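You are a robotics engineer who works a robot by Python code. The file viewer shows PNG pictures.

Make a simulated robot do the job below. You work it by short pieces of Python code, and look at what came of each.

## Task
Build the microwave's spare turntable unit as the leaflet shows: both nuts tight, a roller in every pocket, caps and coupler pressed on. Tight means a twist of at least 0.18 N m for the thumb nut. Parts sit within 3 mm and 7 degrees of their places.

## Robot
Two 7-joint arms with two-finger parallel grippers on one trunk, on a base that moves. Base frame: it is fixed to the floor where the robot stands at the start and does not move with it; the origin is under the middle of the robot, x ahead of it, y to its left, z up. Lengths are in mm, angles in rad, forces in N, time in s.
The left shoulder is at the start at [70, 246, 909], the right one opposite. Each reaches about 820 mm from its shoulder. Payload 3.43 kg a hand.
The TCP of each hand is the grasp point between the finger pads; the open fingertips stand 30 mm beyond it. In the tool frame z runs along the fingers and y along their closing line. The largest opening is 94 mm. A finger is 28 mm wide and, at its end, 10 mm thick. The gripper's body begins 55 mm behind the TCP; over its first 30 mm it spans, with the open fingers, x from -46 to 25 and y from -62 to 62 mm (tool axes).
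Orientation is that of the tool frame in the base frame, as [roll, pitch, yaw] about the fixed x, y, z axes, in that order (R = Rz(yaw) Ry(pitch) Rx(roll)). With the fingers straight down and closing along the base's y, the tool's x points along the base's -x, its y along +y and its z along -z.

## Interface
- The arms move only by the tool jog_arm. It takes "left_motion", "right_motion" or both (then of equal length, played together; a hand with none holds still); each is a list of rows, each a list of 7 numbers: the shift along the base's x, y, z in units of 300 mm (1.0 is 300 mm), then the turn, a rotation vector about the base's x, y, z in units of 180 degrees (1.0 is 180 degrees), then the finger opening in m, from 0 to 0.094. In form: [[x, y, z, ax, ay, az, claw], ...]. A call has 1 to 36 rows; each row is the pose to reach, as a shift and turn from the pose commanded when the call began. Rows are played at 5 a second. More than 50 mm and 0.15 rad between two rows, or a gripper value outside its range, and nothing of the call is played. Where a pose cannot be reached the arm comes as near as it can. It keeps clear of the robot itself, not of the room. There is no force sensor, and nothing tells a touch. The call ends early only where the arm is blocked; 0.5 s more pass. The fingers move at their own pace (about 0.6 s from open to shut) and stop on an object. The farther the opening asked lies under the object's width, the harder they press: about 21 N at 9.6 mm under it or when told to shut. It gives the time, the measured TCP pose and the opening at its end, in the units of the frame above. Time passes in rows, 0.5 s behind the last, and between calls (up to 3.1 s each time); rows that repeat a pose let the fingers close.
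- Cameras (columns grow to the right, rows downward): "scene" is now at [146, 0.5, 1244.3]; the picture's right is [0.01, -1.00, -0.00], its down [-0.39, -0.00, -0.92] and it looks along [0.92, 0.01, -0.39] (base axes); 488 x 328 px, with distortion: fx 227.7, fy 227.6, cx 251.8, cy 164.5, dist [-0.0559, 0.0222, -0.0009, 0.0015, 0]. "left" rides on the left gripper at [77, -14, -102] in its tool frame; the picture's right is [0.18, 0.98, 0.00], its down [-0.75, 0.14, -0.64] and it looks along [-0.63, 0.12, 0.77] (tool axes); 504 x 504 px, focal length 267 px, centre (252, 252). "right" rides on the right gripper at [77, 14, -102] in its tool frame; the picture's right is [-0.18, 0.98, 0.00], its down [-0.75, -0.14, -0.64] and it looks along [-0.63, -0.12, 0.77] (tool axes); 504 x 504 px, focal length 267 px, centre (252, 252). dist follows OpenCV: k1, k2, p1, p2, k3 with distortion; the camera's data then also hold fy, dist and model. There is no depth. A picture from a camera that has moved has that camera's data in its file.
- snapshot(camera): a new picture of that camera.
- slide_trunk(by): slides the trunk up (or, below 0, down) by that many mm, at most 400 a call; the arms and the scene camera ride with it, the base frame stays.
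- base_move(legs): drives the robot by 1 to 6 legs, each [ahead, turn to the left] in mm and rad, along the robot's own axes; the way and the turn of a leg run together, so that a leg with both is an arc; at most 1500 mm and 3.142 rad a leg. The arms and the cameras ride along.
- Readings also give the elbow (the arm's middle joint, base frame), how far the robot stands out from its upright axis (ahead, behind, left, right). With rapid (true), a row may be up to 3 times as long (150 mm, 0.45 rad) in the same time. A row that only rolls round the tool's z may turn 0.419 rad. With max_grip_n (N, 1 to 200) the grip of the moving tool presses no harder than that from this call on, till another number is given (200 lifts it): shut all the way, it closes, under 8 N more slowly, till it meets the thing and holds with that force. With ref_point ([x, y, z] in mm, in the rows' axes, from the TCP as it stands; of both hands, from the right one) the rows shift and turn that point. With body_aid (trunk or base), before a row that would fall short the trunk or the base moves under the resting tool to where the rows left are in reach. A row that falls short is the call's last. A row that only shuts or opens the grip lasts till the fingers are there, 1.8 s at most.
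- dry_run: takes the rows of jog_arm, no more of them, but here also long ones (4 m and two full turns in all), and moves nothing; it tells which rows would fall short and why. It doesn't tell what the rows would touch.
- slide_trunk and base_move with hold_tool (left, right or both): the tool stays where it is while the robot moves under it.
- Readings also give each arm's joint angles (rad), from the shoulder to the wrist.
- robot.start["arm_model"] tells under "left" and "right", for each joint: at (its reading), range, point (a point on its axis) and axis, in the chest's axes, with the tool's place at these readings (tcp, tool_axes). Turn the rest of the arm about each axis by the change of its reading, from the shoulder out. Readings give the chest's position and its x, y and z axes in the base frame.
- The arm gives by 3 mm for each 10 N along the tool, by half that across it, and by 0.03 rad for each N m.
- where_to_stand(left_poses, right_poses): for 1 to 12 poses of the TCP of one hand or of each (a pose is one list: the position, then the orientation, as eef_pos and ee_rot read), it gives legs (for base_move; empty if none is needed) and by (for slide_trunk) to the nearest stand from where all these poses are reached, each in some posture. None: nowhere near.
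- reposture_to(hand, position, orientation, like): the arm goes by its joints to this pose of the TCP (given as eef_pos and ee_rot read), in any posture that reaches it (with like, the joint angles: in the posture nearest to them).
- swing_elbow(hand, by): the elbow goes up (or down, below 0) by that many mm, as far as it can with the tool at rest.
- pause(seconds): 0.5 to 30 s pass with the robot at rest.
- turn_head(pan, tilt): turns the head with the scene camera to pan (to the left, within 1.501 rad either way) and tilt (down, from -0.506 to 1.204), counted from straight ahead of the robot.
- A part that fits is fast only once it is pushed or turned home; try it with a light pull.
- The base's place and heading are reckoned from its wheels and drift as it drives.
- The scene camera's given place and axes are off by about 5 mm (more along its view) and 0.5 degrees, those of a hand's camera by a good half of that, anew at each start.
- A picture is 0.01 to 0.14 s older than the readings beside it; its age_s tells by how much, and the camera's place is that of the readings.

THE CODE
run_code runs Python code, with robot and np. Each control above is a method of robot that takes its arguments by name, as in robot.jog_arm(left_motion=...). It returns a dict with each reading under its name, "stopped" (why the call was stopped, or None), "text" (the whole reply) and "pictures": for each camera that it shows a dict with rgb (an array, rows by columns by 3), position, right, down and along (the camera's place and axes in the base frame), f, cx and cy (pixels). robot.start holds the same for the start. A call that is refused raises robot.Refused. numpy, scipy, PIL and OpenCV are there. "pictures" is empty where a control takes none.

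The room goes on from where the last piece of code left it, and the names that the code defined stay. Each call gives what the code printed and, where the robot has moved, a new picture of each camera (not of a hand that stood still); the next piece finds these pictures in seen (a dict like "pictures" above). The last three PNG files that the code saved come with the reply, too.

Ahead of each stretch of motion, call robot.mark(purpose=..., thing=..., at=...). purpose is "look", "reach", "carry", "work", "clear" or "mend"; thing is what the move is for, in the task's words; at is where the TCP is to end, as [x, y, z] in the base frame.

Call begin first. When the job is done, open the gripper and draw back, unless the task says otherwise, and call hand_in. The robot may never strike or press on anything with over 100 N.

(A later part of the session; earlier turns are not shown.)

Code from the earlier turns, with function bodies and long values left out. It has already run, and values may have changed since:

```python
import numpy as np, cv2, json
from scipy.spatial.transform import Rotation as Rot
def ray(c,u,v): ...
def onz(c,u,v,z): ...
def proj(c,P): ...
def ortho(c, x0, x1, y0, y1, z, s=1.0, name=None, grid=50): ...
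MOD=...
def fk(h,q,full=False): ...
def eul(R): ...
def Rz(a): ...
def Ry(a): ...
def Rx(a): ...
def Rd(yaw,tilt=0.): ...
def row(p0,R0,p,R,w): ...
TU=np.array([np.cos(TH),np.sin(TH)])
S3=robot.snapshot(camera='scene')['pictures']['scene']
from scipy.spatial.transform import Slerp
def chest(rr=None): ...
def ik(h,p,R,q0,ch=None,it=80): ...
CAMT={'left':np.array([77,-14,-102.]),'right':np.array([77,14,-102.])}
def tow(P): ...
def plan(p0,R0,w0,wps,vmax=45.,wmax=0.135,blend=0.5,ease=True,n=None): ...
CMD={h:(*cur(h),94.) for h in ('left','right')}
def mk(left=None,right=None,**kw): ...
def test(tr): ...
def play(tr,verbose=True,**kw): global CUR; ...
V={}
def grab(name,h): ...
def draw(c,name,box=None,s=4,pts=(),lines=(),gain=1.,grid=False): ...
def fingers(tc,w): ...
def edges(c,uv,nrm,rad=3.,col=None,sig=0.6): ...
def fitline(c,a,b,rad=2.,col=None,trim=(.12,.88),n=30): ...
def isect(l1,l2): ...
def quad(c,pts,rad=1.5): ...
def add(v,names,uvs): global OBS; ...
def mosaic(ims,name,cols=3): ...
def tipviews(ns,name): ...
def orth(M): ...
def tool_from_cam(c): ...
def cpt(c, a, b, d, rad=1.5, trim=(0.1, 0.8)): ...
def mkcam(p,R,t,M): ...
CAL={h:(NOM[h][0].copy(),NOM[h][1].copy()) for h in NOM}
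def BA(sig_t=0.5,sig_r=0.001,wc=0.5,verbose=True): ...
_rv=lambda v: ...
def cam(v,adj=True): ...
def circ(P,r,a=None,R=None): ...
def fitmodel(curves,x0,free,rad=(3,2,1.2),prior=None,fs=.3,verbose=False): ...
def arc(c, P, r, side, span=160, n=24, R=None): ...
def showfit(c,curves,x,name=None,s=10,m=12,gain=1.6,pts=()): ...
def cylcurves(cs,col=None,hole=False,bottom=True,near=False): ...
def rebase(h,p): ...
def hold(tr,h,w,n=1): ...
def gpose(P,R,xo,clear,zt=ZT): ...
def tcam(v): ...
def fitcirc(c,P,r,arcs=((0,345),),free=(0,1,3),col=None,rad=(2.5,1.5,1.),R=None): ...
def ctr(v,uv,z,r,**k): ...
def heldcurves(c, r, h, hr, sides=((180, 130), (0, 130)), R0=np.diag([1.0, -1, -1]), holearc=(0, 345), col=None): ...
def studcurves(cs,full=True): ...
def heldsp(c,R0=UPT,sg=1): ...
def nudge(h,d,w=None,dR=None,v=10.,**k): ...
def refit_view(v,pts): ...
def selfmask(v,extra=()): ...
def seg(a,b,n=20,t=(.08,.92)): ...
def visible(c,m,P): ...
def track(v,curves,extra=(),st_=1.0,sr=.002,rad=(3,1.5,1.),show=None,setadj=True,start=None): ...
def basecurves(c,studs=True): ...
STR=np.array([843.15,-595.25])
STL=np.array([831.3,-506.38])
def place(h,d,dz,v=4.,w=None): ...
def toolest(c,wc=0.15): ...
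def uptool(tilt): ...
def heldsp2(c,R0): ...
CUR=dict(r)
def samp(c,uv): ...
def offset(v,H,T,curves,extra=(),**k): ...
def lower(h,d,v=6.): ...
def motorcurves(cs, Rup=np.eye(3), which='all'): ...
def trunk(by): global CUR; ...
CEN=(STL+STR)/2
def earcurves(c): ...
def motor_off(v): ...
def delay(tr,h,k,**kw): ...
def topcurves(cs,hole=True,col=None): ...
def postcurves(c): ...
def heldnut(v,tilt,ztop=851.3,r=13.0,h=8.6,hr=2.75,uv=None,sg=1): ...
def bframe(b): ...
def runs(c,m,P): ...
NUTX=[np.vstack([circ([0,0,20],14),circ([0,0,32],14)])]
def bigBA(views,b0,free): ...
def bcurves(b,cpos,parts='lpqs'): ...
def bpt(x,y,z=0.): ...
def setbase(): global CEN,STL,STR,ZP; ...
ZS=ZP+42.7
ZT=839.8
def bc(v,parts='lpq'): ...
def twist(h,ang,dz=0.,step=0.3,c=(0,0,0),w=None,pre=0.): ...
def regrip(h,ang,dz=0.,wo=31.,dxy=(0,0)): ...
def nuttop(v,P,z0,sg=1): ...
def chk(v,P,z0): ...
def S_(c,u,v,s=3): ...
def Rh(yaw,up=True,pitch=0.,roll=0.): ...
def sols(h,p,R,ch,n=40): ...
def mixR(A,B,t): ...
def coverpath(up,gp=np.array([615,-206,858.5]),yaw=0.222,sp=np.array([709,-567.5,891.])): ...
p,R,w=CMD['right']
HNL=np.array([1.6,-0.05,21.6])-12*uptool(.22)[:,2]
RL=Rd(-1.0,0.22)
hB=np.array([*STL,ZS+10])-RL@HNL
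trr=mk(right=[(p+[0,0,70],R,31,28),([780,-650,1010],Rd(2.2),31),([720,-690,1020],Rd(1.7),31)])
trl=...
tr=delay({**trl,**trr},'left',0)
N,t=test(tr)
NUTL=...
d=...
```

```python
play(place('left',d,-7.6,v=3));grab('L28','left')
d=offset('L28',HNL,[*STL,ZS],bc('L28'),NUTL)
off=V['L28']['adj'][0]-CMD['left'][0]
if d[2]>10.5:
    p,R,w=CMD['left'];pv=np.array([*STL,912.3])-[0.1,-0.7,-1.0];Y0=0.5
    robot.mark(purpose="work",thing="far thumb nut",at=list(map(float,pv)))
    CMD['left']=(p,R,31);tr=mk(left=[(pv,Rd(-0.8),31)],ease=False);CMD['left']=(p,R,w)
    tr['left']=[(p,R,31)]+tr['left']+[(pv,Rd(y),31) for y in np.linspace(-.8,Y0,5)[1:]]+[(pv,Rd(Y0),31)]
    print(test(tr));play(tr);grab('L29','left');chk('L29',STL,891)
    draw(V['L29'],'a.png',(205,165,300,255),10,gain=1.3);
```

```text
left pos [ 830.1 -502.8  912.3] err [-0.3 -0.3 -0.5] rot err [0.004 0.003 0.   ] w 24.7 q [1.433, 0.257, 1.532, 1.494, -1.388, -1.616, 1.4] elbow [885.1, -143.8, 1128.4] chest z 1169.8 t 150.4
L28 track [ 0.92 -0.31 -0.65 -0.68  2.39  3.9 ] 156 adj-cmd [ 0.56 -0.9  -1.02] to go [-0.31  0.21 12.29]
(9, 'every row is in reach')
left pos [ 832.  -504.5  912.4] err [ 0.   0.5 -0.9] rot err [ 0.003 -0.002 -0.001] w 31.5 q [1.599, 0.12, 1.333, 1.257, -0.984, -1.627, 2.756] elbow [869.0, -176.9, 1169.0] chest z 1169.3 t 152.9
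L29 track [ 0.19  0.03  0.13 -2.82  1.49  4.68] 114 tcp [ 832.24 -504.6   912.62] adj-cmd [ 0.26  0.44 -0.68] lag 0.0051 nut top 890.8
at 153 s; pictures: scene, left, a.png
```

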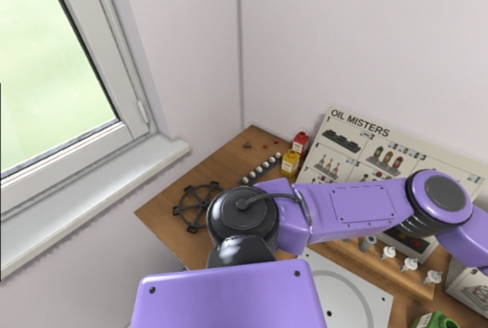

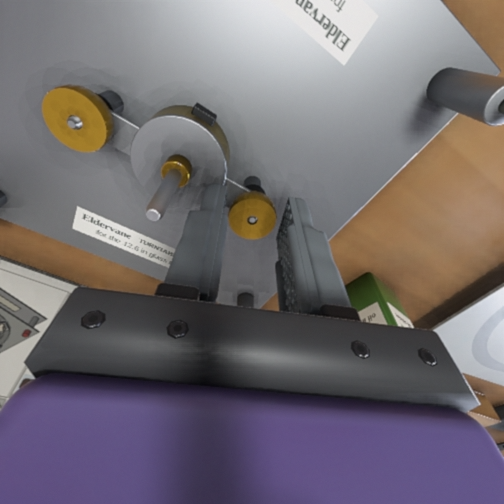

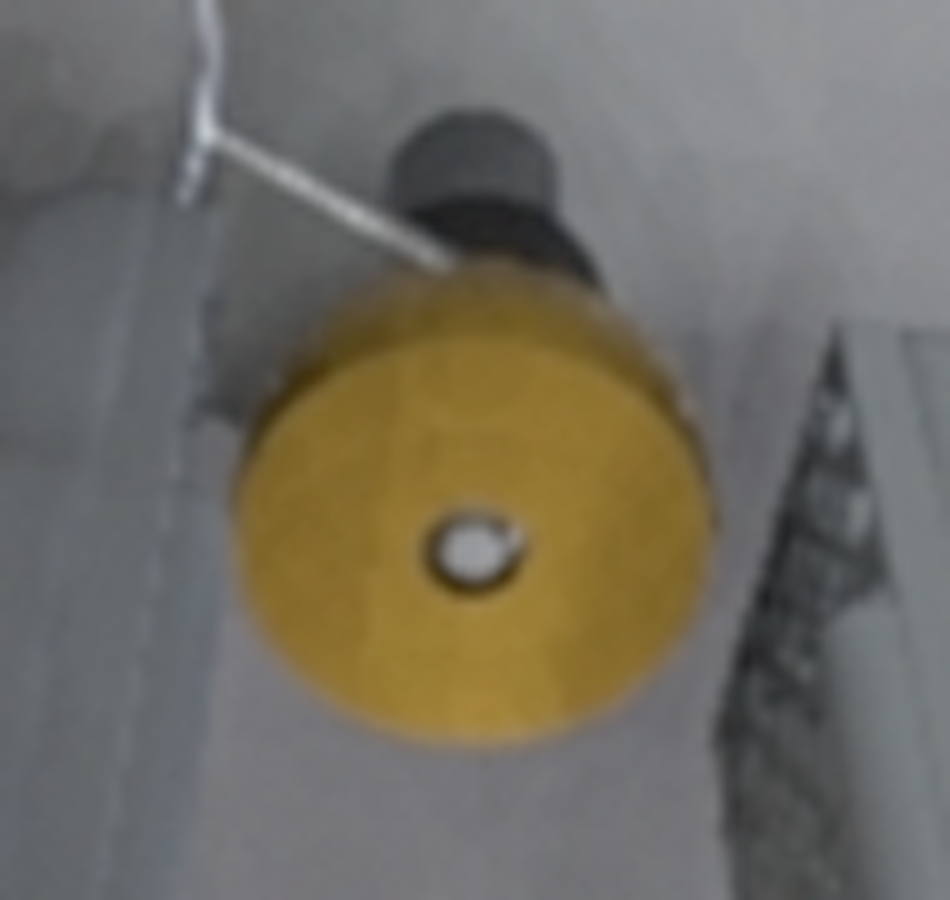

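```python
p,R,w=CMD['left'];p=p+[-0.2,-0.8,-0.8]
tr={'left':[(p,R,31),(p,R,0)]};CM=CMD['left'];CMD['left']=(p,R,0);tr['left']+=twist('left',-5.55,dz=-0.7,pre=-1.5,step=.38)['left'];CMD['left']=CM
print(test(tr));play(tr);grab('L30','left');chk('L30',STL,890.2)
play(regrip('left',5.55,dz=1.3));grab('L31','left');z=chk('L31',STL,890.1)
if z<890.4:
    play(twist('left',-5.55,dz=-1.5,step=.38));grab('L32','left');chk('L32',STL,889.5)
```

```text
(19, "left hand would fall short: row 12, 13, 14, 15, 16, 17, 18 (row 12: the arm would meet the robot's body; short by 0.0 mm and 2.234 rad; another posture of the arm reaches the last pose; with body_aid the robot looks for a place from which the rows are in reach)")
left pos [ 831.9 -504.1  911.7] err [0.1 1.7 1.4] rot err [ 0.002 -0.001  0.003] w 24.6 q [1.168, 0.091, 1.922, 1.248, -1.323, -2.126, -2.618] elbow [847.2, -170.0, 1069.9] chest z 1171.4 t 157.4
L30 track [ 0.37 -0.66 -0.6  -1.21  0.29  6.86] 160 tcp [ 832.27 -505.12  911.12] adj-cmd [0.49 0.72 0.82] lag 0.0104 nut top 889.85
left pos [ 832.5 -505.1  910.4] err [ 0.7  0.7 -1.2] rot err [ 0.001 -0.001  0.002] w 24.4 q [1.552, 0.119, 1.365, 1.243, -1.033, -1.635, 2.761] elbow [868.8, -178.7, 1167.0] chest z 1178.0 t 161.7
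L31 track [-0.37 -0.09 -0.61 -2.72 -0.15  5.2 ] 113 tcp [ 832.03 -505.43  909.46] adj-cmd [ 0.25  0.41 -2.14] lag 0.0067 nut top 890.08
left pos [ 831.6 -506.3  908.9] err [-0.2 -0.5 -1.2] rot err [ 0.001 -0.005  0.001] w 24.3 q [1.152, 0.089, 1.918, 1.243, -1.351, -2.107, -2.637] elbow [844.9, -169.6, 1067.3] chest z 1178.5 t 165.5
L32 track [ 0.29  0.32 -0.05 -1.49  1.84  5.46] 161 tcp [ 832.03 -505.75  908.92] adj-cmd [ 0.25  0.09 -1.18] lag 0.0065 nut top 889.18
at 165 s; pictures: scene, left
```

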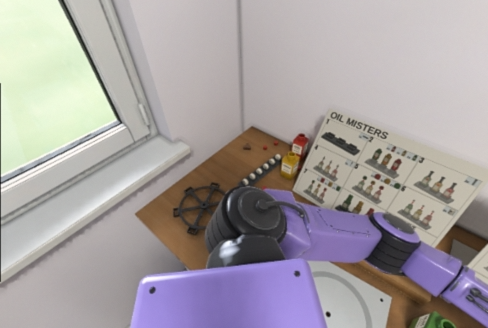

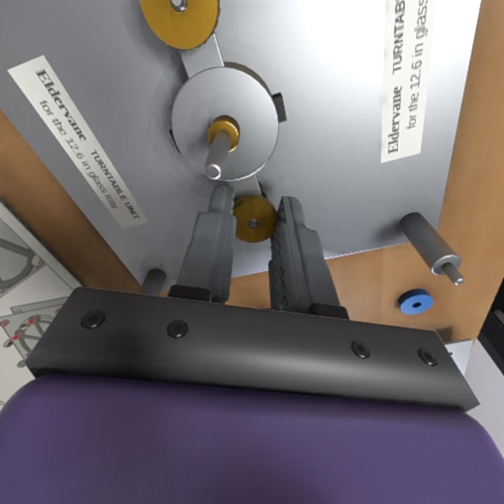

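```python
play(regrip('left',5.55,dz=1.0));grab('L33','left');z=chk('L33',STL,889.4)
play(twist('left',-5.55,dz=-1.2,step=.38));grab('L34','left');chk('L34',STL,888.5)
play(regrip('left',5.55,dz=0.8),max_grip_n=7);grab('L35','left');z=chk('L35',STL,888.7)
play(twist('left',-5.55,dz=-0.9,step=.38));grab('L36','left');chk('L36',STL,887.8)
```

```text
left pos [ 831.4 -505.1  908.6] err [-0.4  0.7 -2.5] rot err [ 0.004 -0.005 -0.   ] w 24.5 q [1.546, 0.113, 1.36, 1.237, -1.037, -1.63, 2.758] elbow [868.3, -179.0, 1169.9] chest z 1182.8 t 170.2
L33 track [ 0.64 -0.12  0.9  -2.66  0.06  6.02] 113 tcp [ 831.95 -505.5   909.8 ] adj-cmd [ 0.17  0.34 -1.3 ] lag 0.006 nut top 889.35
left pos [ 832.8 -507.1  909.7] err [ 1.  -1.3 -0.2] rot err [-0.003  0.003 -0.002] w 24.5 q [1.154, 0.094, 1.904, 1.237, -1.353, -2.079, -2.656] elbow [846.9, -171.3, 1077.9] chest z 1183.3 t 174.0
L34 track [-0.49  1.43 -0.31 -0.31  0.54  5.44] 161 tcp [ 832.15 -505.56  909.2 ] adj-cmd [ 0.38  0.28 -0.7 ] lag 0.0045 nut top 888.46
left pos [ 832.8 -507.1  909.7] err [ 1.  -1.3 -1. ] rot err [0.002 0.001 0.002] w 25.0 q [1.56, 0.115, 1.349, 1.239, -1.019, -1.623, 2.752] elbow [868.9, -177.3, 1169.6] chest z 1178.5 t 179.4
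L35 track [-0.35  1.44 -0.48 -2.64  0.81  5.94] 113 tcp [ 832.21 -505.43  909.11] adj-cmd [ 0.43  0.41 -1.59] lag 0.0078 nut top 888.67
left pos [ 832.7 -506.9  909.4] err [ 0.9 -1.1 -0.4] rot err [ 0.003 -0.005 -0.001] w 24.4 q [1.166, 0.093, 1.89, 1.236, -1.344, -2.08, -2.648] elbow [849.6, -171.3, 1073.7] chest z 1181.8 t 183.2
L36 track [-0.46  1.21 -0.47 -0.98  1.03  4.72] 159 tcp [ 832.08 -505.42  908.88] adj-cmd [ 0.3   0.42 -0.92] lag 0.0041 nut top 887.82
at 183 s; pictures: scene
```

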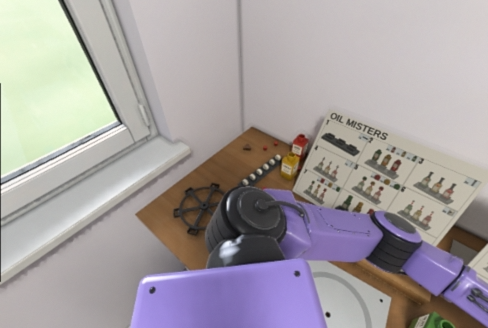

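```python
play(regrip('left',5.55,dz=0.6));grab('L37','left');z=chk('L37',STL,888.0)
play(twist('left',-3.3,dz=-0.5,step=.35));grab('L38','left');chk('L38',STL,887.4)
p,R,w=CMD['left']
tr=twist('left',-0.35,pre=-2.2,step=.12);tr['left']=[(p,R,0),(p,R,0)]+tr['left']
play(tr,max_grip_n=200);grab('L39','left');chk('L39',STL,887.3)
```

```text
left pos [ 833.1 -506.9  909.6] err [ 1.3 -1.1 -0.8] rot err [0.006 0.001 0.005] w 25.3 q [1.541, 0.113, 1.365, 1.232, -1.037, -1.635, 2.758] elbow [865.2, -178.9, 1168.4] chest z 1182.3 t 188.1
L37 track [-0.04  1.36 -0.55 -3.34  0.66  4.31] 112 tcp [ 832.63 -505.33  909.02] adj-cmd [ 0.85  0.51 -1.38] lag 0.0097 nut top 887.97
left pos [ 832.5 -507.2  909.7] err [ 0.7 -1.4 -0.2] rot err [ 0.003 -0.     0.001] w 24.6 q [1.278, 0.12, 1.73, 1.234, -1.257, -1.934, -0.438] elbow [861.6, -169.7, 1105.2] chest z 1183.2 t 190.9
L38 track [-0.69  1.31 -0.77 -3.07  0.17  3.01] 111 tcp [ 831.65 -505.7   908.95] adj-cmd [-0.13  0.14 -0.95] lag 0.004 nut top 887.13
left pos [ 832.4 -507.   909.6] err [ 0.6 -1.2  1.9] rot err [-0.001 -0.002  0.003] w 23.8 q [1.264, 0.115, 1.752, 1.23, -1.267, -1.957, -0.777] elbow [854.5, -172.3, 1098.6] chest z 1181.4 t 192.7
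L39 track [-1.03  1.28 -0.76 -0.72 -2.01  6.42] 98 tcp [ 831.29 -505.69  908.8 ] adj-cmd [-0.48  0.15  1.1 ] lag 0.01 nut top 887.69
at 193 s; pictures: scene, left
```

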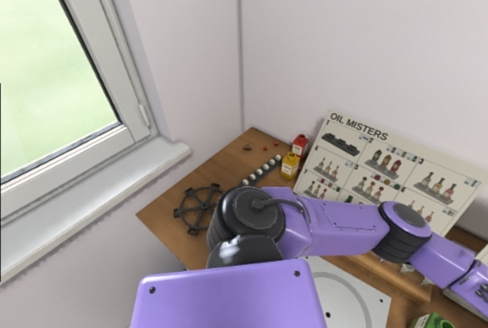

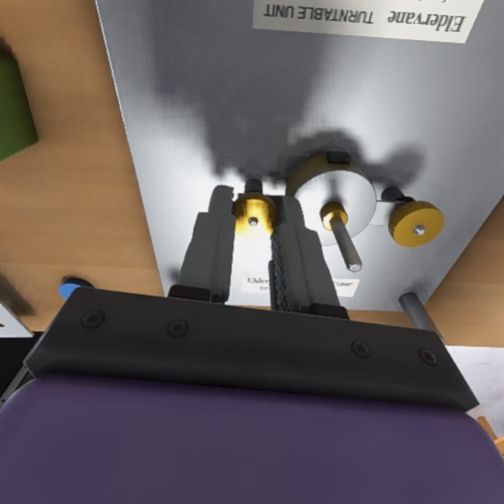

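```python
play(twist('left',-0.5,step=.17));grab('L40','left');chk('L40',STL,887.4)
play(twist('left',-0.5,step=.17));grab('L41','left');chk('L41',STL,887.4)
```

```text
left pos [ 832.3 -506.8  909.6] err [ 0.5 -1.   1.9] rot err [-0.002 -0.006  0.004] w 23.8 q [1.227, 0.113, 1.801, 1.239, -1.302, -1.997, -1.264] elbow [853.0, -169.4, 1089.5] chest z 1181.7 t 194.0
L40 track [-0.7   1.38 -0.65 -1.01  0.54  6.41] 119 tcp [ 831.4  -505.29  908.78] adj-cmd [-0.37  0.55  1.08] lag 0.0106 nut top 887.2
left pos [ 832.5 -506.7  909.5] err [ 0.7 -0.9  1.8] rot err [ 0.002 -0.002  0.005] w 23.8 q [1.203, 0.103, 1.841, 1.236, -1.314, -2.039, -1.749] elbow [849.9, -171.3, 1082.5] chest z 1179.4 t 195.3
L41 track [-0.73  1.42 -0.47 -0.8  -0.03  8.92] 144 tcp [ 831.67 -505.18  908.87] adj-cmd [-0.11  0.66  1.17] lag 0.0148 nut top 887.25
at 195 s; pictures: scene, left
```

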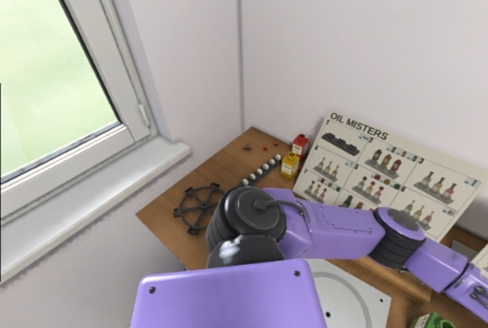

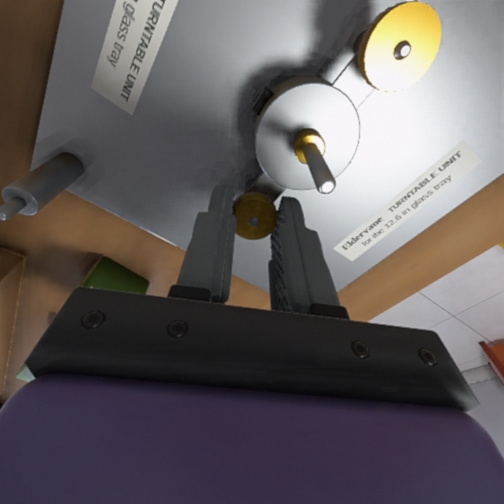

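```python
play(twist('left',-0.5,step=.17));grab('L42','left');chk('L42',STL,887.3)
p,R,w=CMD['left']
play({'left':[(p,R,31),(p+[0,0,2],R,31)]});grab('L43','left');chk('L43',STL,887.3)
c=cam('L43')
for P in (STL,STR):
    f=lambda x:[(c,arc(c,np.array([P[0],P[1],x[0]]),13.0,180,150),None,1),(c,arc(c,np.array([P[0],P[1],x[0]]),13.0,0,150),None,1)]
    print(fitmodel(f,[887.5],[0],rad=(2,1.2,1))[0])
```

```text
left pos [ 832.7 -506.7  909.4] err [ 0.9 -0.9  1.7] rot err [-0.002 -0.004  0.011] w 23.9 q [1.183, 0.103, 1.864, 1.239, -1.333, -2.047, -2.246] elbow [848.6, -169.8, 1080.8] chest z 1182.5 t 196.6
L42 track [-0.67  1.41 -0.48 -0.52  1.61  7.14] 182 tcp [ 831.91 -505.16  908.81] adj-cmd [0.13 0.68 1.11] lag 0.0185 nut top 887.3
left pos [ 832.3 -505.8  908.6] err [ 0.5  0.  -1.1] rot err [-0.003 -0.001 -0.002] w 31.0 q [1.183, 0.103, 1.862, 1.241, -1.333, -2.046, -2.258] elbow [848.6, -169.8, 1080.8] chest z 1182.4 t 197.6
L43 track [-0.2   0.12 -0.46 -0.81  0.37  5.65] 179 tcp [ 831.9  -505.69  908.14] adj-cmd [ 0.13  0.15 -1.56] lag 0.0051 nut top 887.39
[887.307]
[887.472]
at 198 s; pictures: scene, left
```

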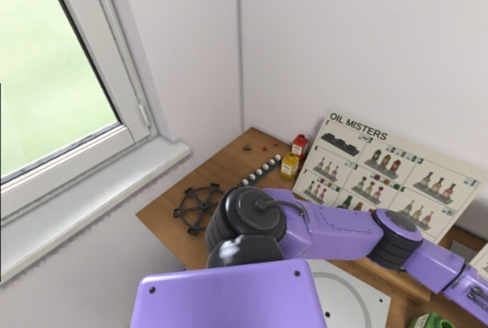

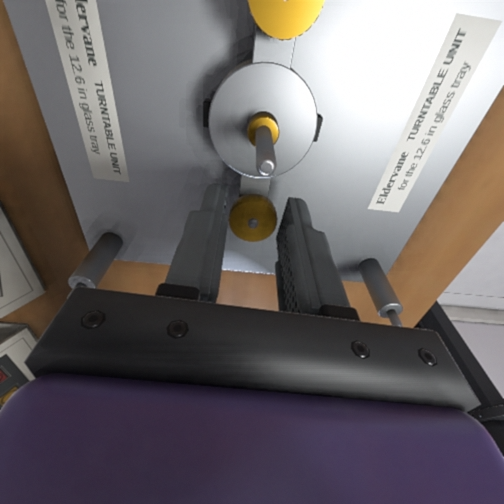

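```python
def emu(back=0.,up=0.,turn=0.):
    """maps a world pose, for a robot moved by (back, turn, trunk up), to the pose that is the same for the robot as it stands"""
    x,y,h=CUR['robot x, y, heading'];C=np.array([x,y,0.]);C2=C-back*np.array([np.cos(h),np.sin(h),0])+[0,0,up];A=Rz(-turn)
    return lambda p,R:(C+A@(np.array(p,float)-C2),A@R)
def dryl(h,wps,f=None):
    p0,R0_,_=CMD[h];rows=[];acc=None
    for x in wps:
        p,R=(x[0],x[1]) if f is None else f(x[0],x[1]);rows.append(row(p0,R0_,p,R,30))
    t=robot.dry_run(**{h+'_motion':rows})['text'];return t.split('; another')[0].split('; with body')[0].split('; the last')[0]
gp=np.array([609,-206.5,858.5]);spz=np.array([709,-567.5,891.])
def cpath(up,via):
    Rg=Rh(0.222,up);Rs=Rh(0.132,up);n=Rg[:,2]
    return via+[(gp-55*n,Rg),(gp,Rg),(gp+[0,0,108],Rg),([660,-390,966],Rh(0.18,up)),(spz+[0,0,75],Rs),(spz,Rs),(spz-50*Rs[:,2],Rs)]
for back,upz in ((0,75),(100,75),(200,75),(200,0)):
    for up in (False,):
        for k,via in enumerate(([([640,-600,980],mixR(Rd(1.7),Rh(.2,False),.35)),([590,-480,900],mixR(Rd(1.7),Rh(.2,False),.8)),([565,-330,865],Rh(.22,False))],
                    [([620,-560,960],Rd(1.5,0.4)),([570,-400,900],Rh(1.2,False,0.4,-0.8)),([555,-280,865],Rh(.6,False))])):
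            print(back,upz,up,k,dryl('right',cpath(up,via),emu(back,upz)))
```

```text
0 75 False 0 every row is in reach
0 75 False 1 right hand would fall short: row 2, 3, 4, 5, 6 (row 2: joint 3, 7 at its end (1 is at the shoulder); short by 47.0 mm and 0.593 rad
100 75 False 0 every row is in reach
100 75 False 1 right hand would fall short: row 2, 3, 4, 5, 6 (row 2: joint 3, 7 at its end (1 is at the shoulder); short by 39.0 mm and 0.489 rad
200 75 False 0 right hand would fall short: row 3, 4, 5, 6 (row 3: joint 3, 7 at its end (1 is at the shoulder); short by 113.0 mm and 0.244 rad
200 75 False 1 right hand would fall short: row 2, 3, 4, 5, 6 (row 2: joint 3, 7 at its end (1 is at the shoulder); short by 36.0 mm and 0.454 rad
200 0 False 0 every row is in reach
200 0 False 1 right hand would fall short: row 2, 3, 4, 5 (row 2: joint 3, 7 at its end (1 is at the shoulder); short by 23.0 mm and 0.297 rad
at 198 s; pictures: scene
```

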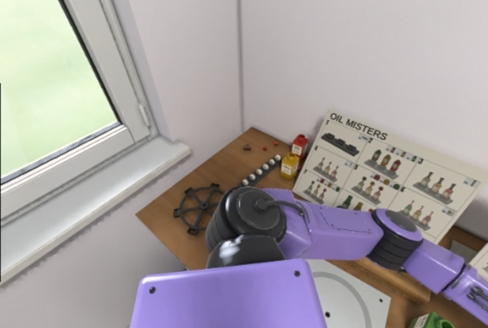

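```python
tl=tcam('L3')
for uv in ((196,181),(190,190),(185.5,206.5),(173,208.5),(168,218),(164,231),(152,252),(141,278),(132,284),(128,292)):
    o,d_=ray(tl,*uv)
    print(uv,[(o+d_*(x-o[0])/d_[0]).round(1)[1:]+[22.7,0] for x in (12,15)])
def covercurves(cs,which='hre',Rb=np.eye(3)):
    # x: centre of top (3), yaw, pitch, roll, hole offset, hole r, centre r, ring in, ring out, half
    def f(x):
        R=Rb@Rz(x[3])@Ry(x[4])@Rx(x[5]);P=x[:3];W=lambda a:P+np.array(a,float)@R.T;o=[]
        L=[]
        if 'h' in which:
            for sx in (-1,1):
                for sy in (-1,1):L.append((circ(W([sx*x[6],sy*x[6],0]),x[7],np.linspace(0,2*np.pi,16),R),.7))
            L.append((circ(P,x[8],np.linspace(0,2*np.pi,16),R),.7))
        if 'r' in which: L+=[(circ(P,x[k],np.linspace(0,2*np.pi,100),R),1.) for k in (9,10)]
        if 'e' in which:
            q=[W([a*x[11],b*x[11],0]) for a,b in ((-1,-1),(-1,1),(1,1),(1,-1))];L+=[(seg(q[i],q[(i+1)%4],30,(.03,.97)),.6) for i in range(4)]
        return L
    return f
def fitvis(fl,views,x0,free,rad=(4,2,1.2,1),prior=None):
    L0_=fl(np.array(x0,float));sel=[]
    for c,m in views:
        for k,(P,wt) in enumerate(L0_):
            for r_ in runs(c,m,P): sel.append((c,k,r_))
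    def cv(x): L=fl(x);return [(c,L[k][0][r_],None,L[k][1]) for c,k,r_ in sel]
    x,_=fitmodel(cv,x0,free,rad=rad,prior=prior,verbose=True);return x,cv
ortho(cam('R13'),560,900,-340,-40,859.5,3,'a.png',20);ortho(S3,560,900,-340,-40,859.5,3,'b.png',20);
```

```text
(196, 181) [array([-10.1,  32.7]), array([-9.3, 26.7])]
(190, 190) [array([-11.3,  22. ]), array([-10.4,  16.5])]
(185.5, 206.5) [array([-10.5,   6.3]), array([-9.6,  1.5])]
(173, 208.5) [array([-15.3,   3. ]), array([-14.2,  -1.6])]
(168, 218) [array([-15.6,  -4.7]), array([-14.5,  -9. ])]
(164, 231) [array([-14.9, -13.9]), array([-13.9, -17.8])]
(152, 252) [array([-15.8, -26.9]), array([-14.7, -30.1])]
(141, 278) [array([-15.6, -39.6]), array([-14.5, -42.3])]
(132, 284) [array([-17.4, -42.5]), array([-16.2, -45.1])]
(128, 292) [array([-17.4, -45.8]), array([-16.3, -48.2])]
at 198 s; pictures: a.png, b.png
```

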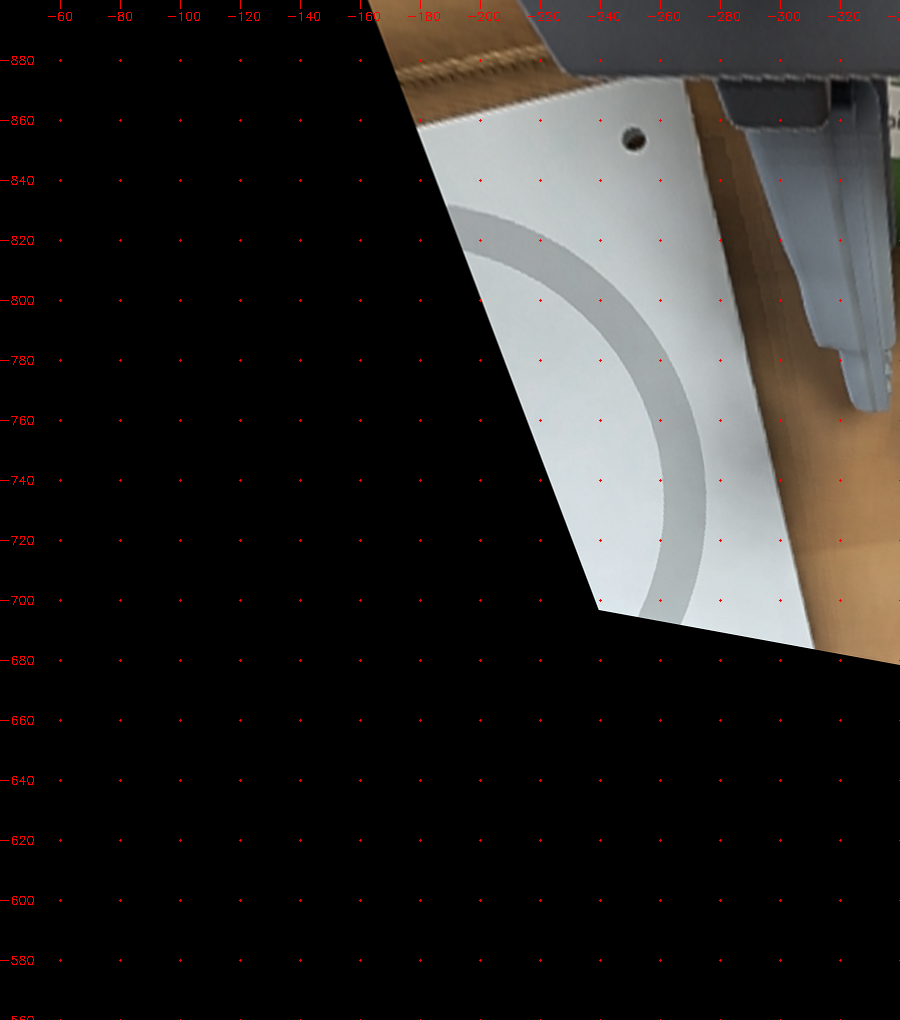

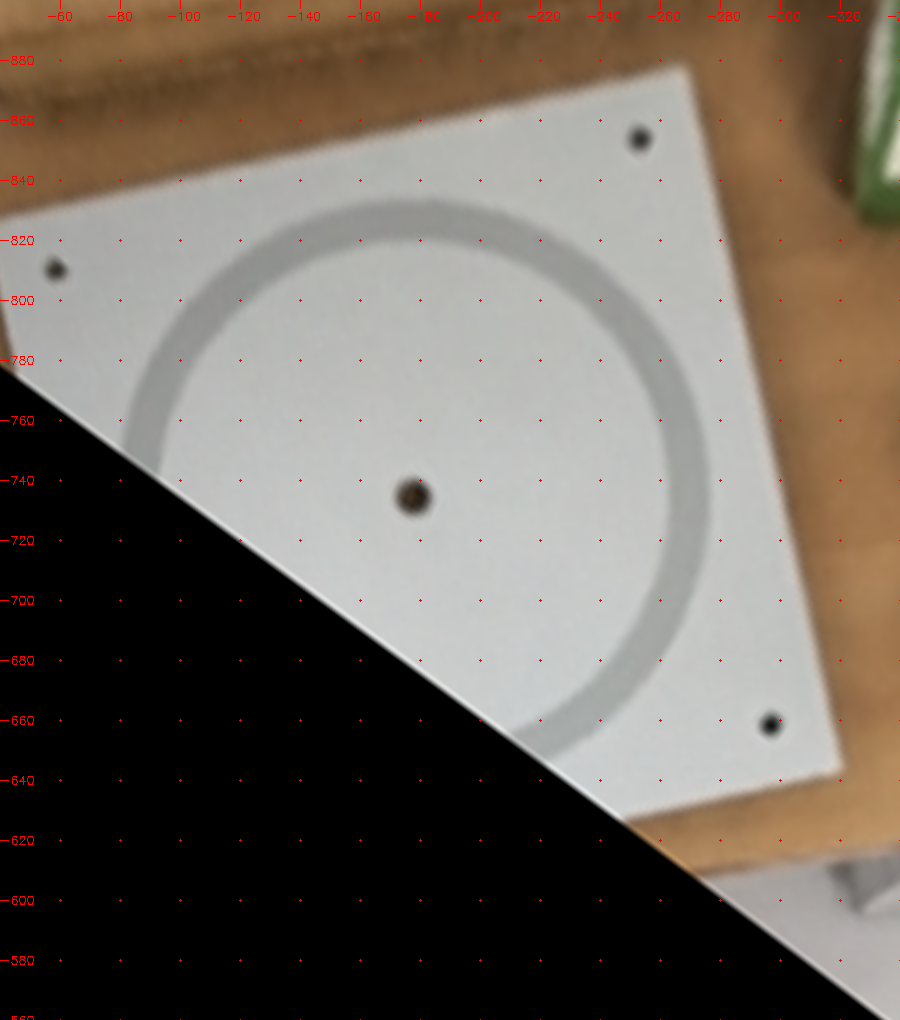

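```python
track('R14',bc('R14','pq'),NUTX)
fl=covercurves(None)
vs=[(cam(v),selfmask(v)) for v in ('R13','R14','R12','L1')]
xc,cvc=fitvis(fl,vs,[733.5,-177,859.5,0.219,0,0,100,4,6,85,99,120],[0,1,2,3,7,9,10,11]);print(xc)
xc2,_=fitvis(fl,vs,xc,[0,1,2,3,4,5,7,9,10,11]);print(xc2)
c=cam('R10');a,b_=fitline(c,(60,61.3),(400,59),3);A,B=onz(c,*a,ZT),onz(c,*b_,ZT);print(A,B,np.arctan2(*(B-A)[1::-1])-np.pi/2)
c=cam('R4');a,b_=fitline(c,(20,157),(480,65),3);A,B=onz(c,*a,ZT),onz(c,*b_,ZT);print(A,B,np.arctan2(*(B-A)[1::-1])-np.pi/2)
mid=xc[:3]-120*np.array([np.cos(xc[3]),np.sin(xc[3]),0]);print(mid,'inside table edge',(mid-A)[:2]@TU)
draw(cam('R13'),'a.png',(300,0,504,300),4,lines=[proj(vs[0][0],P) for c,P,_,_ in cvc(xc) if c is vs[0][0]]);
```

```text
rms 0.215 med 0.04
[ 732.385 -177.684  860.134    0.226    0.       0.     100.       3.406    6.      85.153   99.215  120.311]
rms 0.218 med 0.045
[ 732.191 -177.727  860.789    0.227    0.002    0.005  100.       3.398    6.      85.296   99.31   120.323]
[ 681.617 -805.757  839.8  ] [ 645.241 -528.684  839.8  ] 0.13054080660756373
[ 673.8   -750.222  839.8  ] [ 635.632 -455.055  839.8  ] 0.12859795870976765
[ 615.428 -204.539  860.134] inside table edge 17.796833915518278
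at 198 s; pictures: a.png
```

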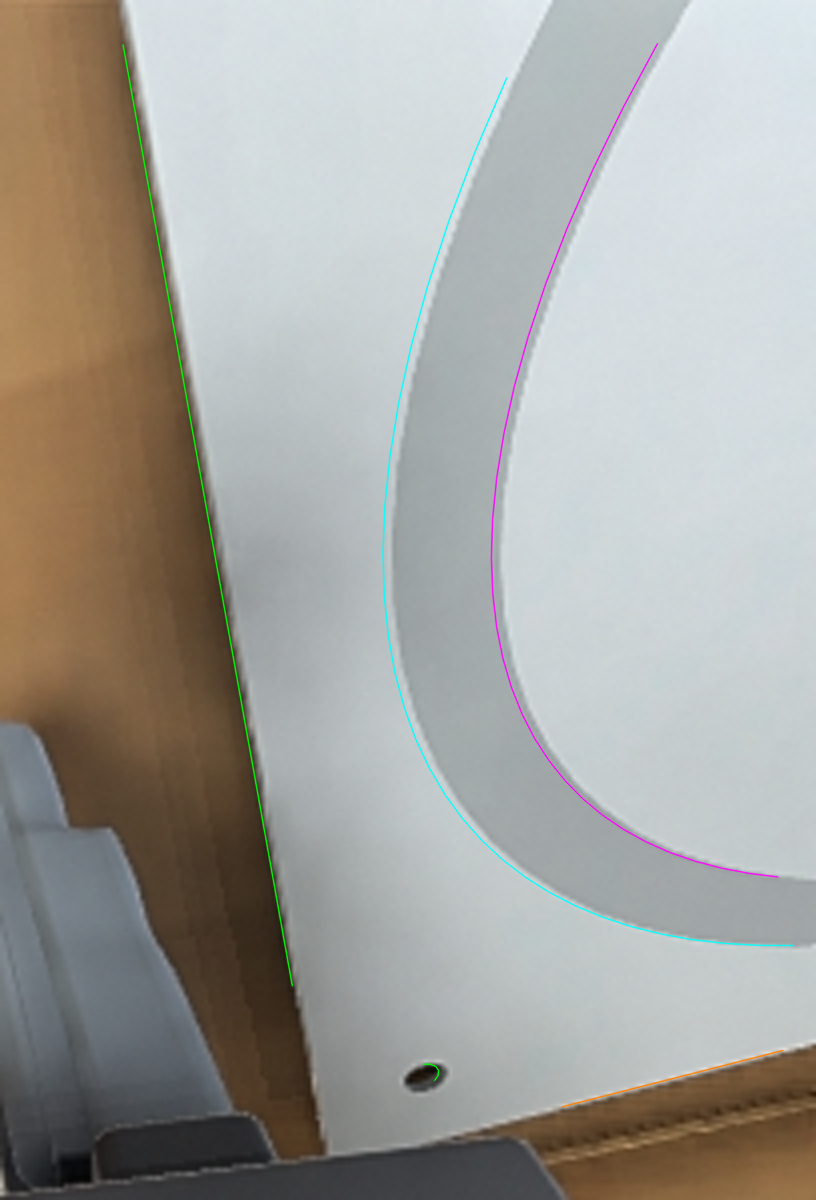

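```python
YC=0.224;nC=np.array([np.cos(YC),np.sin(YC),0]);RG=Rh(YC,False);gp=np.array([615.4,-204.5,861.5])-8*nC
RO=Rd(-1.44,0.26);pO=np.array([*CEN,0])+100*np.array([-np.sin(.132),np.cos(.132),0])+[0,0,1111]+2*RO[:,1]
c=mkcam(pO,RO,*CAL['left']);print(pO,c['position'],proj(c,[bpt(a,b_,z) for z in (83,44) for a,b_ in ((0,0),(-100,100),(100,100),(-100,-100),(100,-100))]).round().tolist(),proj(c,bpt(0,120)))
robot.mark(purpose="clear",thing="far thumb nut",at=[832,-506,984])
trunk(74)
p,R,w=CMD['left'];print(eul(R))
yl=np.arctan2(-R[1,0],-R[0,0]);yl=yl-2*np.pi if yl>0 else yl;print(yl)
tr=mk(left=[(p+[-4,15,40],Rd(yl+1.1),20),(p+[-7,35,85],Rd(yl+2.2,0.1),10),(pO,RO,0)],
      right=[([640,-600,985],mixR(Rd(1.7),Rh(.2,False),.35),25),([590,-480,905],mixR(Rd(1.7),Rh(.2,False),.8),20),([562,-330,868],RG,14),(gp-50*nC,RG,12,30)],wmax=.145)
N,t=test(tr);print(N,t)
if 'every row' in t:
    robot.mark(purpose="reach",thing="cover",at=list(map(float,gp)))
    play(tr);grab('L44','left');grab('R38','right')
    draw(V['R38'],'a.png',(0,0,504,330),3,grid=True)
```

```text
[ 826.809 -450.959 1111.   ] [ 799.001 -352.918 1186.71 ] [[243.0, 172.0], [142.0, 53.0], [369.0, 103.0], [164.0, 216.0], [299.0, 237.0], [246.0, 152.0], [154.0, 37.0], [361.0, 84.0], [170.0, 197.0], [297.0, 218.0]] [267.514  20.246]
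left [831.0, -506.9, 982.2] [ 831.773 -505.84   982.6  ]
right [719.8, -691.7, 1092.9] [ 720.  -690.  1092.9]
[ 3.142  0.    -1.508]
-4.6499999999999995
25 left hand would fall short: row 24, 25 (row 24: joint 6, 7 at its end (1 is at the shoulder); short by 1.0 mm and 1.693 rad; another posture of the arm reaches the last pose; with body_aid the robot looks for a place from which the rows are in reach)
right hand would fall short: row 11, 12, 13, 14, 15, 16, 17, 18, 19, 20, 21, 22, 23, 24 (row 11: joint 3, 5 at its end (1 is at the shoulder); short by 8.0 mm and 0.035 rad; another posture of the arm reaches the last pose; with body_aid the robot looks for a place from which the rows are in reach)
at 199 s; pictures: scene, right, left
```

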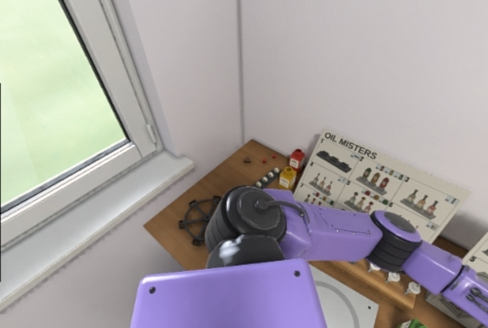

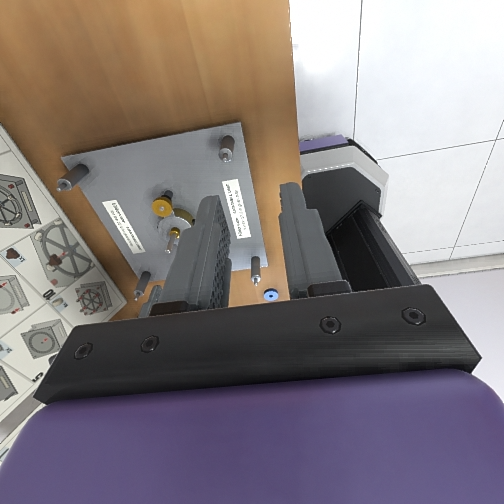

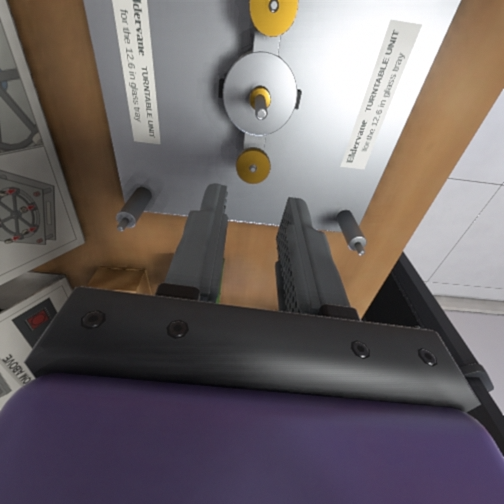

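```python
def rowsof(h,traj):
    p0,R0,_=CMD[h];out=[];prev=np.zeros(3)
    for p,R,w in traj:
        r_=row(p0,R0,p,R,np.clip(w,0,94));v=np.array(r_[3:6]);n=np.linalg.norm(v)
        if n>1e-6:
            cand=[v,v-2*v/n,v+2*v/n];v=min(cand,key=lambda a:np.linalg.norm(a-prev))
        prev=v;r_[3:6]=list(map(float,v));out.append(r_)
    return out
ch=chest();cp,cR=ch;rg=MOD['right']['rng']
def marg(h,q): rg=MOD[h]['rng'];return np.min(np.minimum(q-rg[:,0],rg[:,1]-q))
def ikn(h,p,R,q,ch,steps=3,gain=.15):
    rg=MOD[h]['rng'];mid=rg.mean(1);half=(rg[:,1]-rg[:,0])/2
    q,e1,e2=ik(h,p,R,q,ch,30)
    for k in range(steps):
        pp,RR,pts,axs=fk(h,q,True);J=np.vstack([np.cross(axs,pp-pts).T/300,axs.T]);n=np.linalg.svd(J)[2][-1]
        g=-(((q-mid)/half)**5)/half;s=np.clip(n@g*3,-gain,gain)
        q,e1,e2=ik(h,p,R,q+s*n,ch,30)
    return q,e1,e2
RS=Rh(0.132,False);nS=RS[:,2];spz=bpt(-128,0,43.5)
for up in (False,True):
    Rg=Rh(YC,up);Rs=Rh(.132,up);seen_=[]
    way=plan(gp-50*nC,Rg,0,[(gp,Rg,0),(gp+[0,0,108],Rg,0),([660,-390,968],Rh(.18,up),0),(spz+[0,0,75],Rs,0),(spz,Rs,0),(spz-50*nS,Rs,0)],vmax=30,ease=False)
    for q in sols('right',gp-50*nC,Rg,ch,24):
        q=ikn('right',gp-50*nC,Rg,q,ch,25)[0]
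        if any(np.abs(q-s).max()<.3 for s in seen_):continue
        seen_.append(q);qs=[];ok=True;q0=q
        for p,R,_ in way:
            q,e1,e2=ikn('right',p,R,q,ch,2);qs.append(q);ok&=e1<1 and e2<.005
        qs=np.array(qs);print(up,ok,'margin',min(marg('right',q) for q in qs).round(2),'maxstep',np.abs(np.diff(qs,axis=0)).max().round(2),'minq6',np.abs(qs[:,5]).min().round(2))
        for q in (q0,qs[8],qs[-3]): print('     ',q.round(2),(cp+cR@fk('right',q,True)[2][3]).round())
print(CUR['right_joint angles'])
```

```text
False True margin 0.22 maxstep 0.11 minq6 0.75
      [ 0.1   0.67  1.31  1.87  1.55 -1.15  0.76] [ 253. -536. 1010.]
      [ 0.3   0.91  1.49  2.29  1.82 -0.87  0.52] [ 252. -604. 1063.]
      [ 0.88  1.05  1.29  1.79  1.53 -0.89  1.51] [ 290. -666. 1141.]
False False margin 0.0 maxstep 0.52 minq6 1.74
      [ 0.76  0.18  0.52  1.87 -1.95  2.02  2.9 ] [ 455. -539. 1029.]
      [ 1.43  0.1   0.41  2.29 -1.71  2.22  3.  ] [ 550. -586. 1187.]
      [ 1.55 -0.4  -0.14  2.   -1.69  2.86  3.  ] [ 614. -476. 1221.]
False True margin 0.13 maxstep 0.22 minq6 0.34
      [-0.19  0.69  1.63  1.87 -2.4   0.93 -2.82] [ 202. -503. 1017.]
      [-0.42  0.78  2.19  2.29 -2.05  0.38 -2.79] [ 163. -505. 1044.]
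      [ 0.93  1.04  1.22  1.79 -2.06  0.92 -2.12] [ 296. -668. 1146.]
False False margin -0.0 maxstep 0.38 minq6 0.1
      [-0.93  0.33  2.49  1.87  2.58  0.68 -1.78] [ 121. -335. 1070.]
      [-0.82  0.43  2.57  2.29  2.23  0.25 -0.96] [ 128. -377. 1053.]
      [-0.08  0.77  2.57  1.73  2.86  0.48 -0.98] [ 227. -558. 1035.]
True False margin 0.0 maxstep 0.27 minq6 0.1
      [-0.92  0.34  2.47  1.87  2.61  0.68  1.34] [ 121. -339. 1068.]
      [-0.8   0.45  2.55  2.29  2.35  0.22  2.1 ] [ 128. -385. 1051.]
      [-0.08  0.77  2.57  1.73  2.86  0.48  2.17] [ 227. -558. 1035.]
True True margin 0.22 maxstep 0.11 minq6 0.84
      [ 0.16  0.65  1.24  1.87  1.62 -1.21 -2.38] [ 267. -542. 1009.]
      [ 0.74  0.83  1.06  2.29  2.06 -1.18 -2.49] [ 324. -638. 1086.]
      [ 0.99  1.03  1.15  1.79  1.61 -0.95 -1.63] [ 302. -671. 1151.]
True True margin 0.22 maxstep 0.11 minq6 0.97
      [ 0.46  0.51  0.9   1.87 -2.06  1.51 -0.05] [ 341. -559. 1010.]
      [ 0.8   0.8   1.    2.29 -1.73  1.24 -0.01] [ 338. -642. 1091.]
      [ 1.29  0.91  0.76  1.79 -1.92  1.17  0.91] [ 348. -683. 1181.]
True True margin -0.0 maxstep 0.12 minq6 2.44
      [ 0.93 -0.27  0.23  1.87 -2.83 -2.71 -1.34] [ 549. -460. 1067.]
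      [ 1.54 -0.19  0.32  2.29 -2.77 -2.6  -1.23] [ 598. -521. 1219.]
      [ 1.57 -0.23 -0.28  1.79 -2.75 -2.45 -0.49] [ 597. -526. 1225.]
True False margin 0.0 maxstep 0.36 minq6 0.28
      [ 2.77  2.48 -1.31  1.87 -2.56  0.82  0.46] [ 176. -477. 1024.]
      [ 2.71  2.37 -0.95  2.29 -2.06  0.37  0.36] [ 162. -503. 1044.]
      [ 2.97  2.28 -0.6   1.87 -2.86  0.41  1.66] [ 200. -562. 1054.]
[1.354, 0.822, 1.936, 1.58, -0.932, -2.217, -0.848]
at 199 s; pictures: none, as the robot has not moved
```

```python
def fkw(h,q,ch=None):
    cp,cR=ch or chest();p,R,pts,_=fk(h,q,True);return cp+cR@p,cR@R,cp+pts@cR.T
def jpath(h,qs,n=12):
    qs=np.array(qs);t=np.linspace(0,len(qs)-1,n+1)[1:]
    return [fkw(h,np.array([np.interp(s,range(len(qs)),qs[:,k]) for k in range(7)])) for s in t]
q0=np.array(CUR['right_joint angles']);pre=gp-50*nC
q1=ikn('right',pre,RG,[0.1,0.67,1.31,1.87,1.55,-1.15,0.76],ch,0)[0]
for p,R,pts in jpath('right',[q0,q1]): print(p.round(),tow(p+30*R[:,2]).round(),'z',R[:,2].round(2),'y',R[:,1].round(2),'elbow',pts[3].round(),'cam',tow(p+R@CAMT['right']).round())
```

```text
[ 705. -616. 1036.] [   45. -1031.  1007.] z [-0.1   0.31 -0.94] y [-0.99 -0.03  0.1 ] elbow [ 389. -681. 1194.] cam [   29. -1144.  1109.]
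[ 682. -541. 1002.] [  31. -944.  978.] z [-0.21  0.59 -0.78] y [-0.96  0.04  0.29] elbow [ 387. -675. 1170.] cam [    9. -1082.  1042.]
[ 658. -472.  988.] [  14. -867.  973.] z [-0.28  0.81 -0.52] y [-0.84  0.06  0.53] elbow [ 382. -667. 1146.] cam [  -17. -1015.   998.]
[ 637. -416.  991.] [   2. -804.  984.] z [-0.29  0.93 -0.21] y [-0.64 -0.02  0.77] elbow [ 375. -658. 1123.] cam [ -45. -950.  976.]
[ 624. -374. 1001.] [  -3. -759. 1004.] z [-0.22  0.97  0.11] y [-0.34 -0.19  0.92] elbow [ 366. -647. 1102.] cam [ -69. -895.  974.]
[ 619. -345. 1011.] [   0. -732. 1023.] z [-0.08  0.91  0.4 ] y [-0.   -0.4   0.92] elbow [ 354. -635. 1082.] cam [ -84. -853.  981.]
[ 621. -326. 1013.] [  10. -719. 1031.] z [0.13 0.79 0.6 ] y [ 0.33 -0.6   0.73] elbow [ 341. -621. 1064.] cam [ -90. -827.  989.]
[ 625. -313. 1003.] [  22. -712. 1024.] z [0.37 0.63 0.69] y [ 0.57 -0.73  0.37] elbow [ 326. -606. 1048.] cam [ -89. -811.  987.]
[ 626. -301.  979.] [  31. -706.  999.] z [0.6  0.46 0.65] y [ 0.66 -0.74 -0.09] elbow [ 310. -589. 1034.] cam [ -87. -799.  970.]
[ 618. -283.  944.] [  31. -692.  959.] z [0.8  0.32 0.5 ] y [ 0.58 -0.6  -0.54] elbow [ 292. -572. 1023.] cam [ -90. -783.  937.]
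[ 596. -256.  902.] [  17. -665.  910.] z [0.93 0.24 0.27] y [ 0.34 -0.34 -0.88] elbow [ 273. -554. 1015.] cam [-106. -755.  892.]
[ 559. -217.  862.] [ -13. -623.  862.] z [ 0.98  0.22 -0.  ] y [ 0.  0. -1.] elbow [ 254. -536. 1010.] cam [-138. -711.  848.]
at 199 s; pictures: none, as the robot has not moved
```

```python
J=jpath('right',[q0,q1],24)
wr=[(p-TUx*np.sin(np.pi*(k+1)/24)*0,R,31+(12-31)*min(1,(k+1)/8)) for k,(p,R,pts) in enumerate(J) for TUx in [np.array([*TU,0])]]
wr[-1]=(pre,RG,12,25)
p,R,w=CMD['left']
tr=mk(left=[(p+[-4,15,40],Rd(yl+1.1),20),(p+[-7,35,85],Rd(yl+2.2,0.1),10),(pO,RO,0)],right=wr,wmax=.146)
N,t=test(tr);print(N,t)
if 'every row' in t:
    robot.mark(purpose="reach",thing="cover",at=list(map(float,gp)))
    play(tr);grab('L44','left');grab('R38','right')
    draw(V['R38'],'a.png',(0,0,504,330),3,grid=True)
```

```text
39 every row is in reach
left pos [ 827.5 -450.6 1111.8] err [0.7 0.4 0.8] rot err [ 0.001  0.003 -0.002] w 0.0 q [1.632, 0.496, 1.609, 1.782, -1.121, -1.67, 1.007] elbow [912.5, -81.0, 1278.0] chest z 1257.5 t 208.8
right pos [ 560.8 -218.8  861.8] err [ 2.  -1.4  0.3] rot err [-0.004  0.003  0.002] w 12.6 q [0.03, 0.681, 1.391, 1.866, 1.475, -1.086, 0.768] elbow [240.3, -529.2, 1012.2] chest z 1257.5 t 208.8
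at 209 s; pictures: scene, right, left, a.png
```

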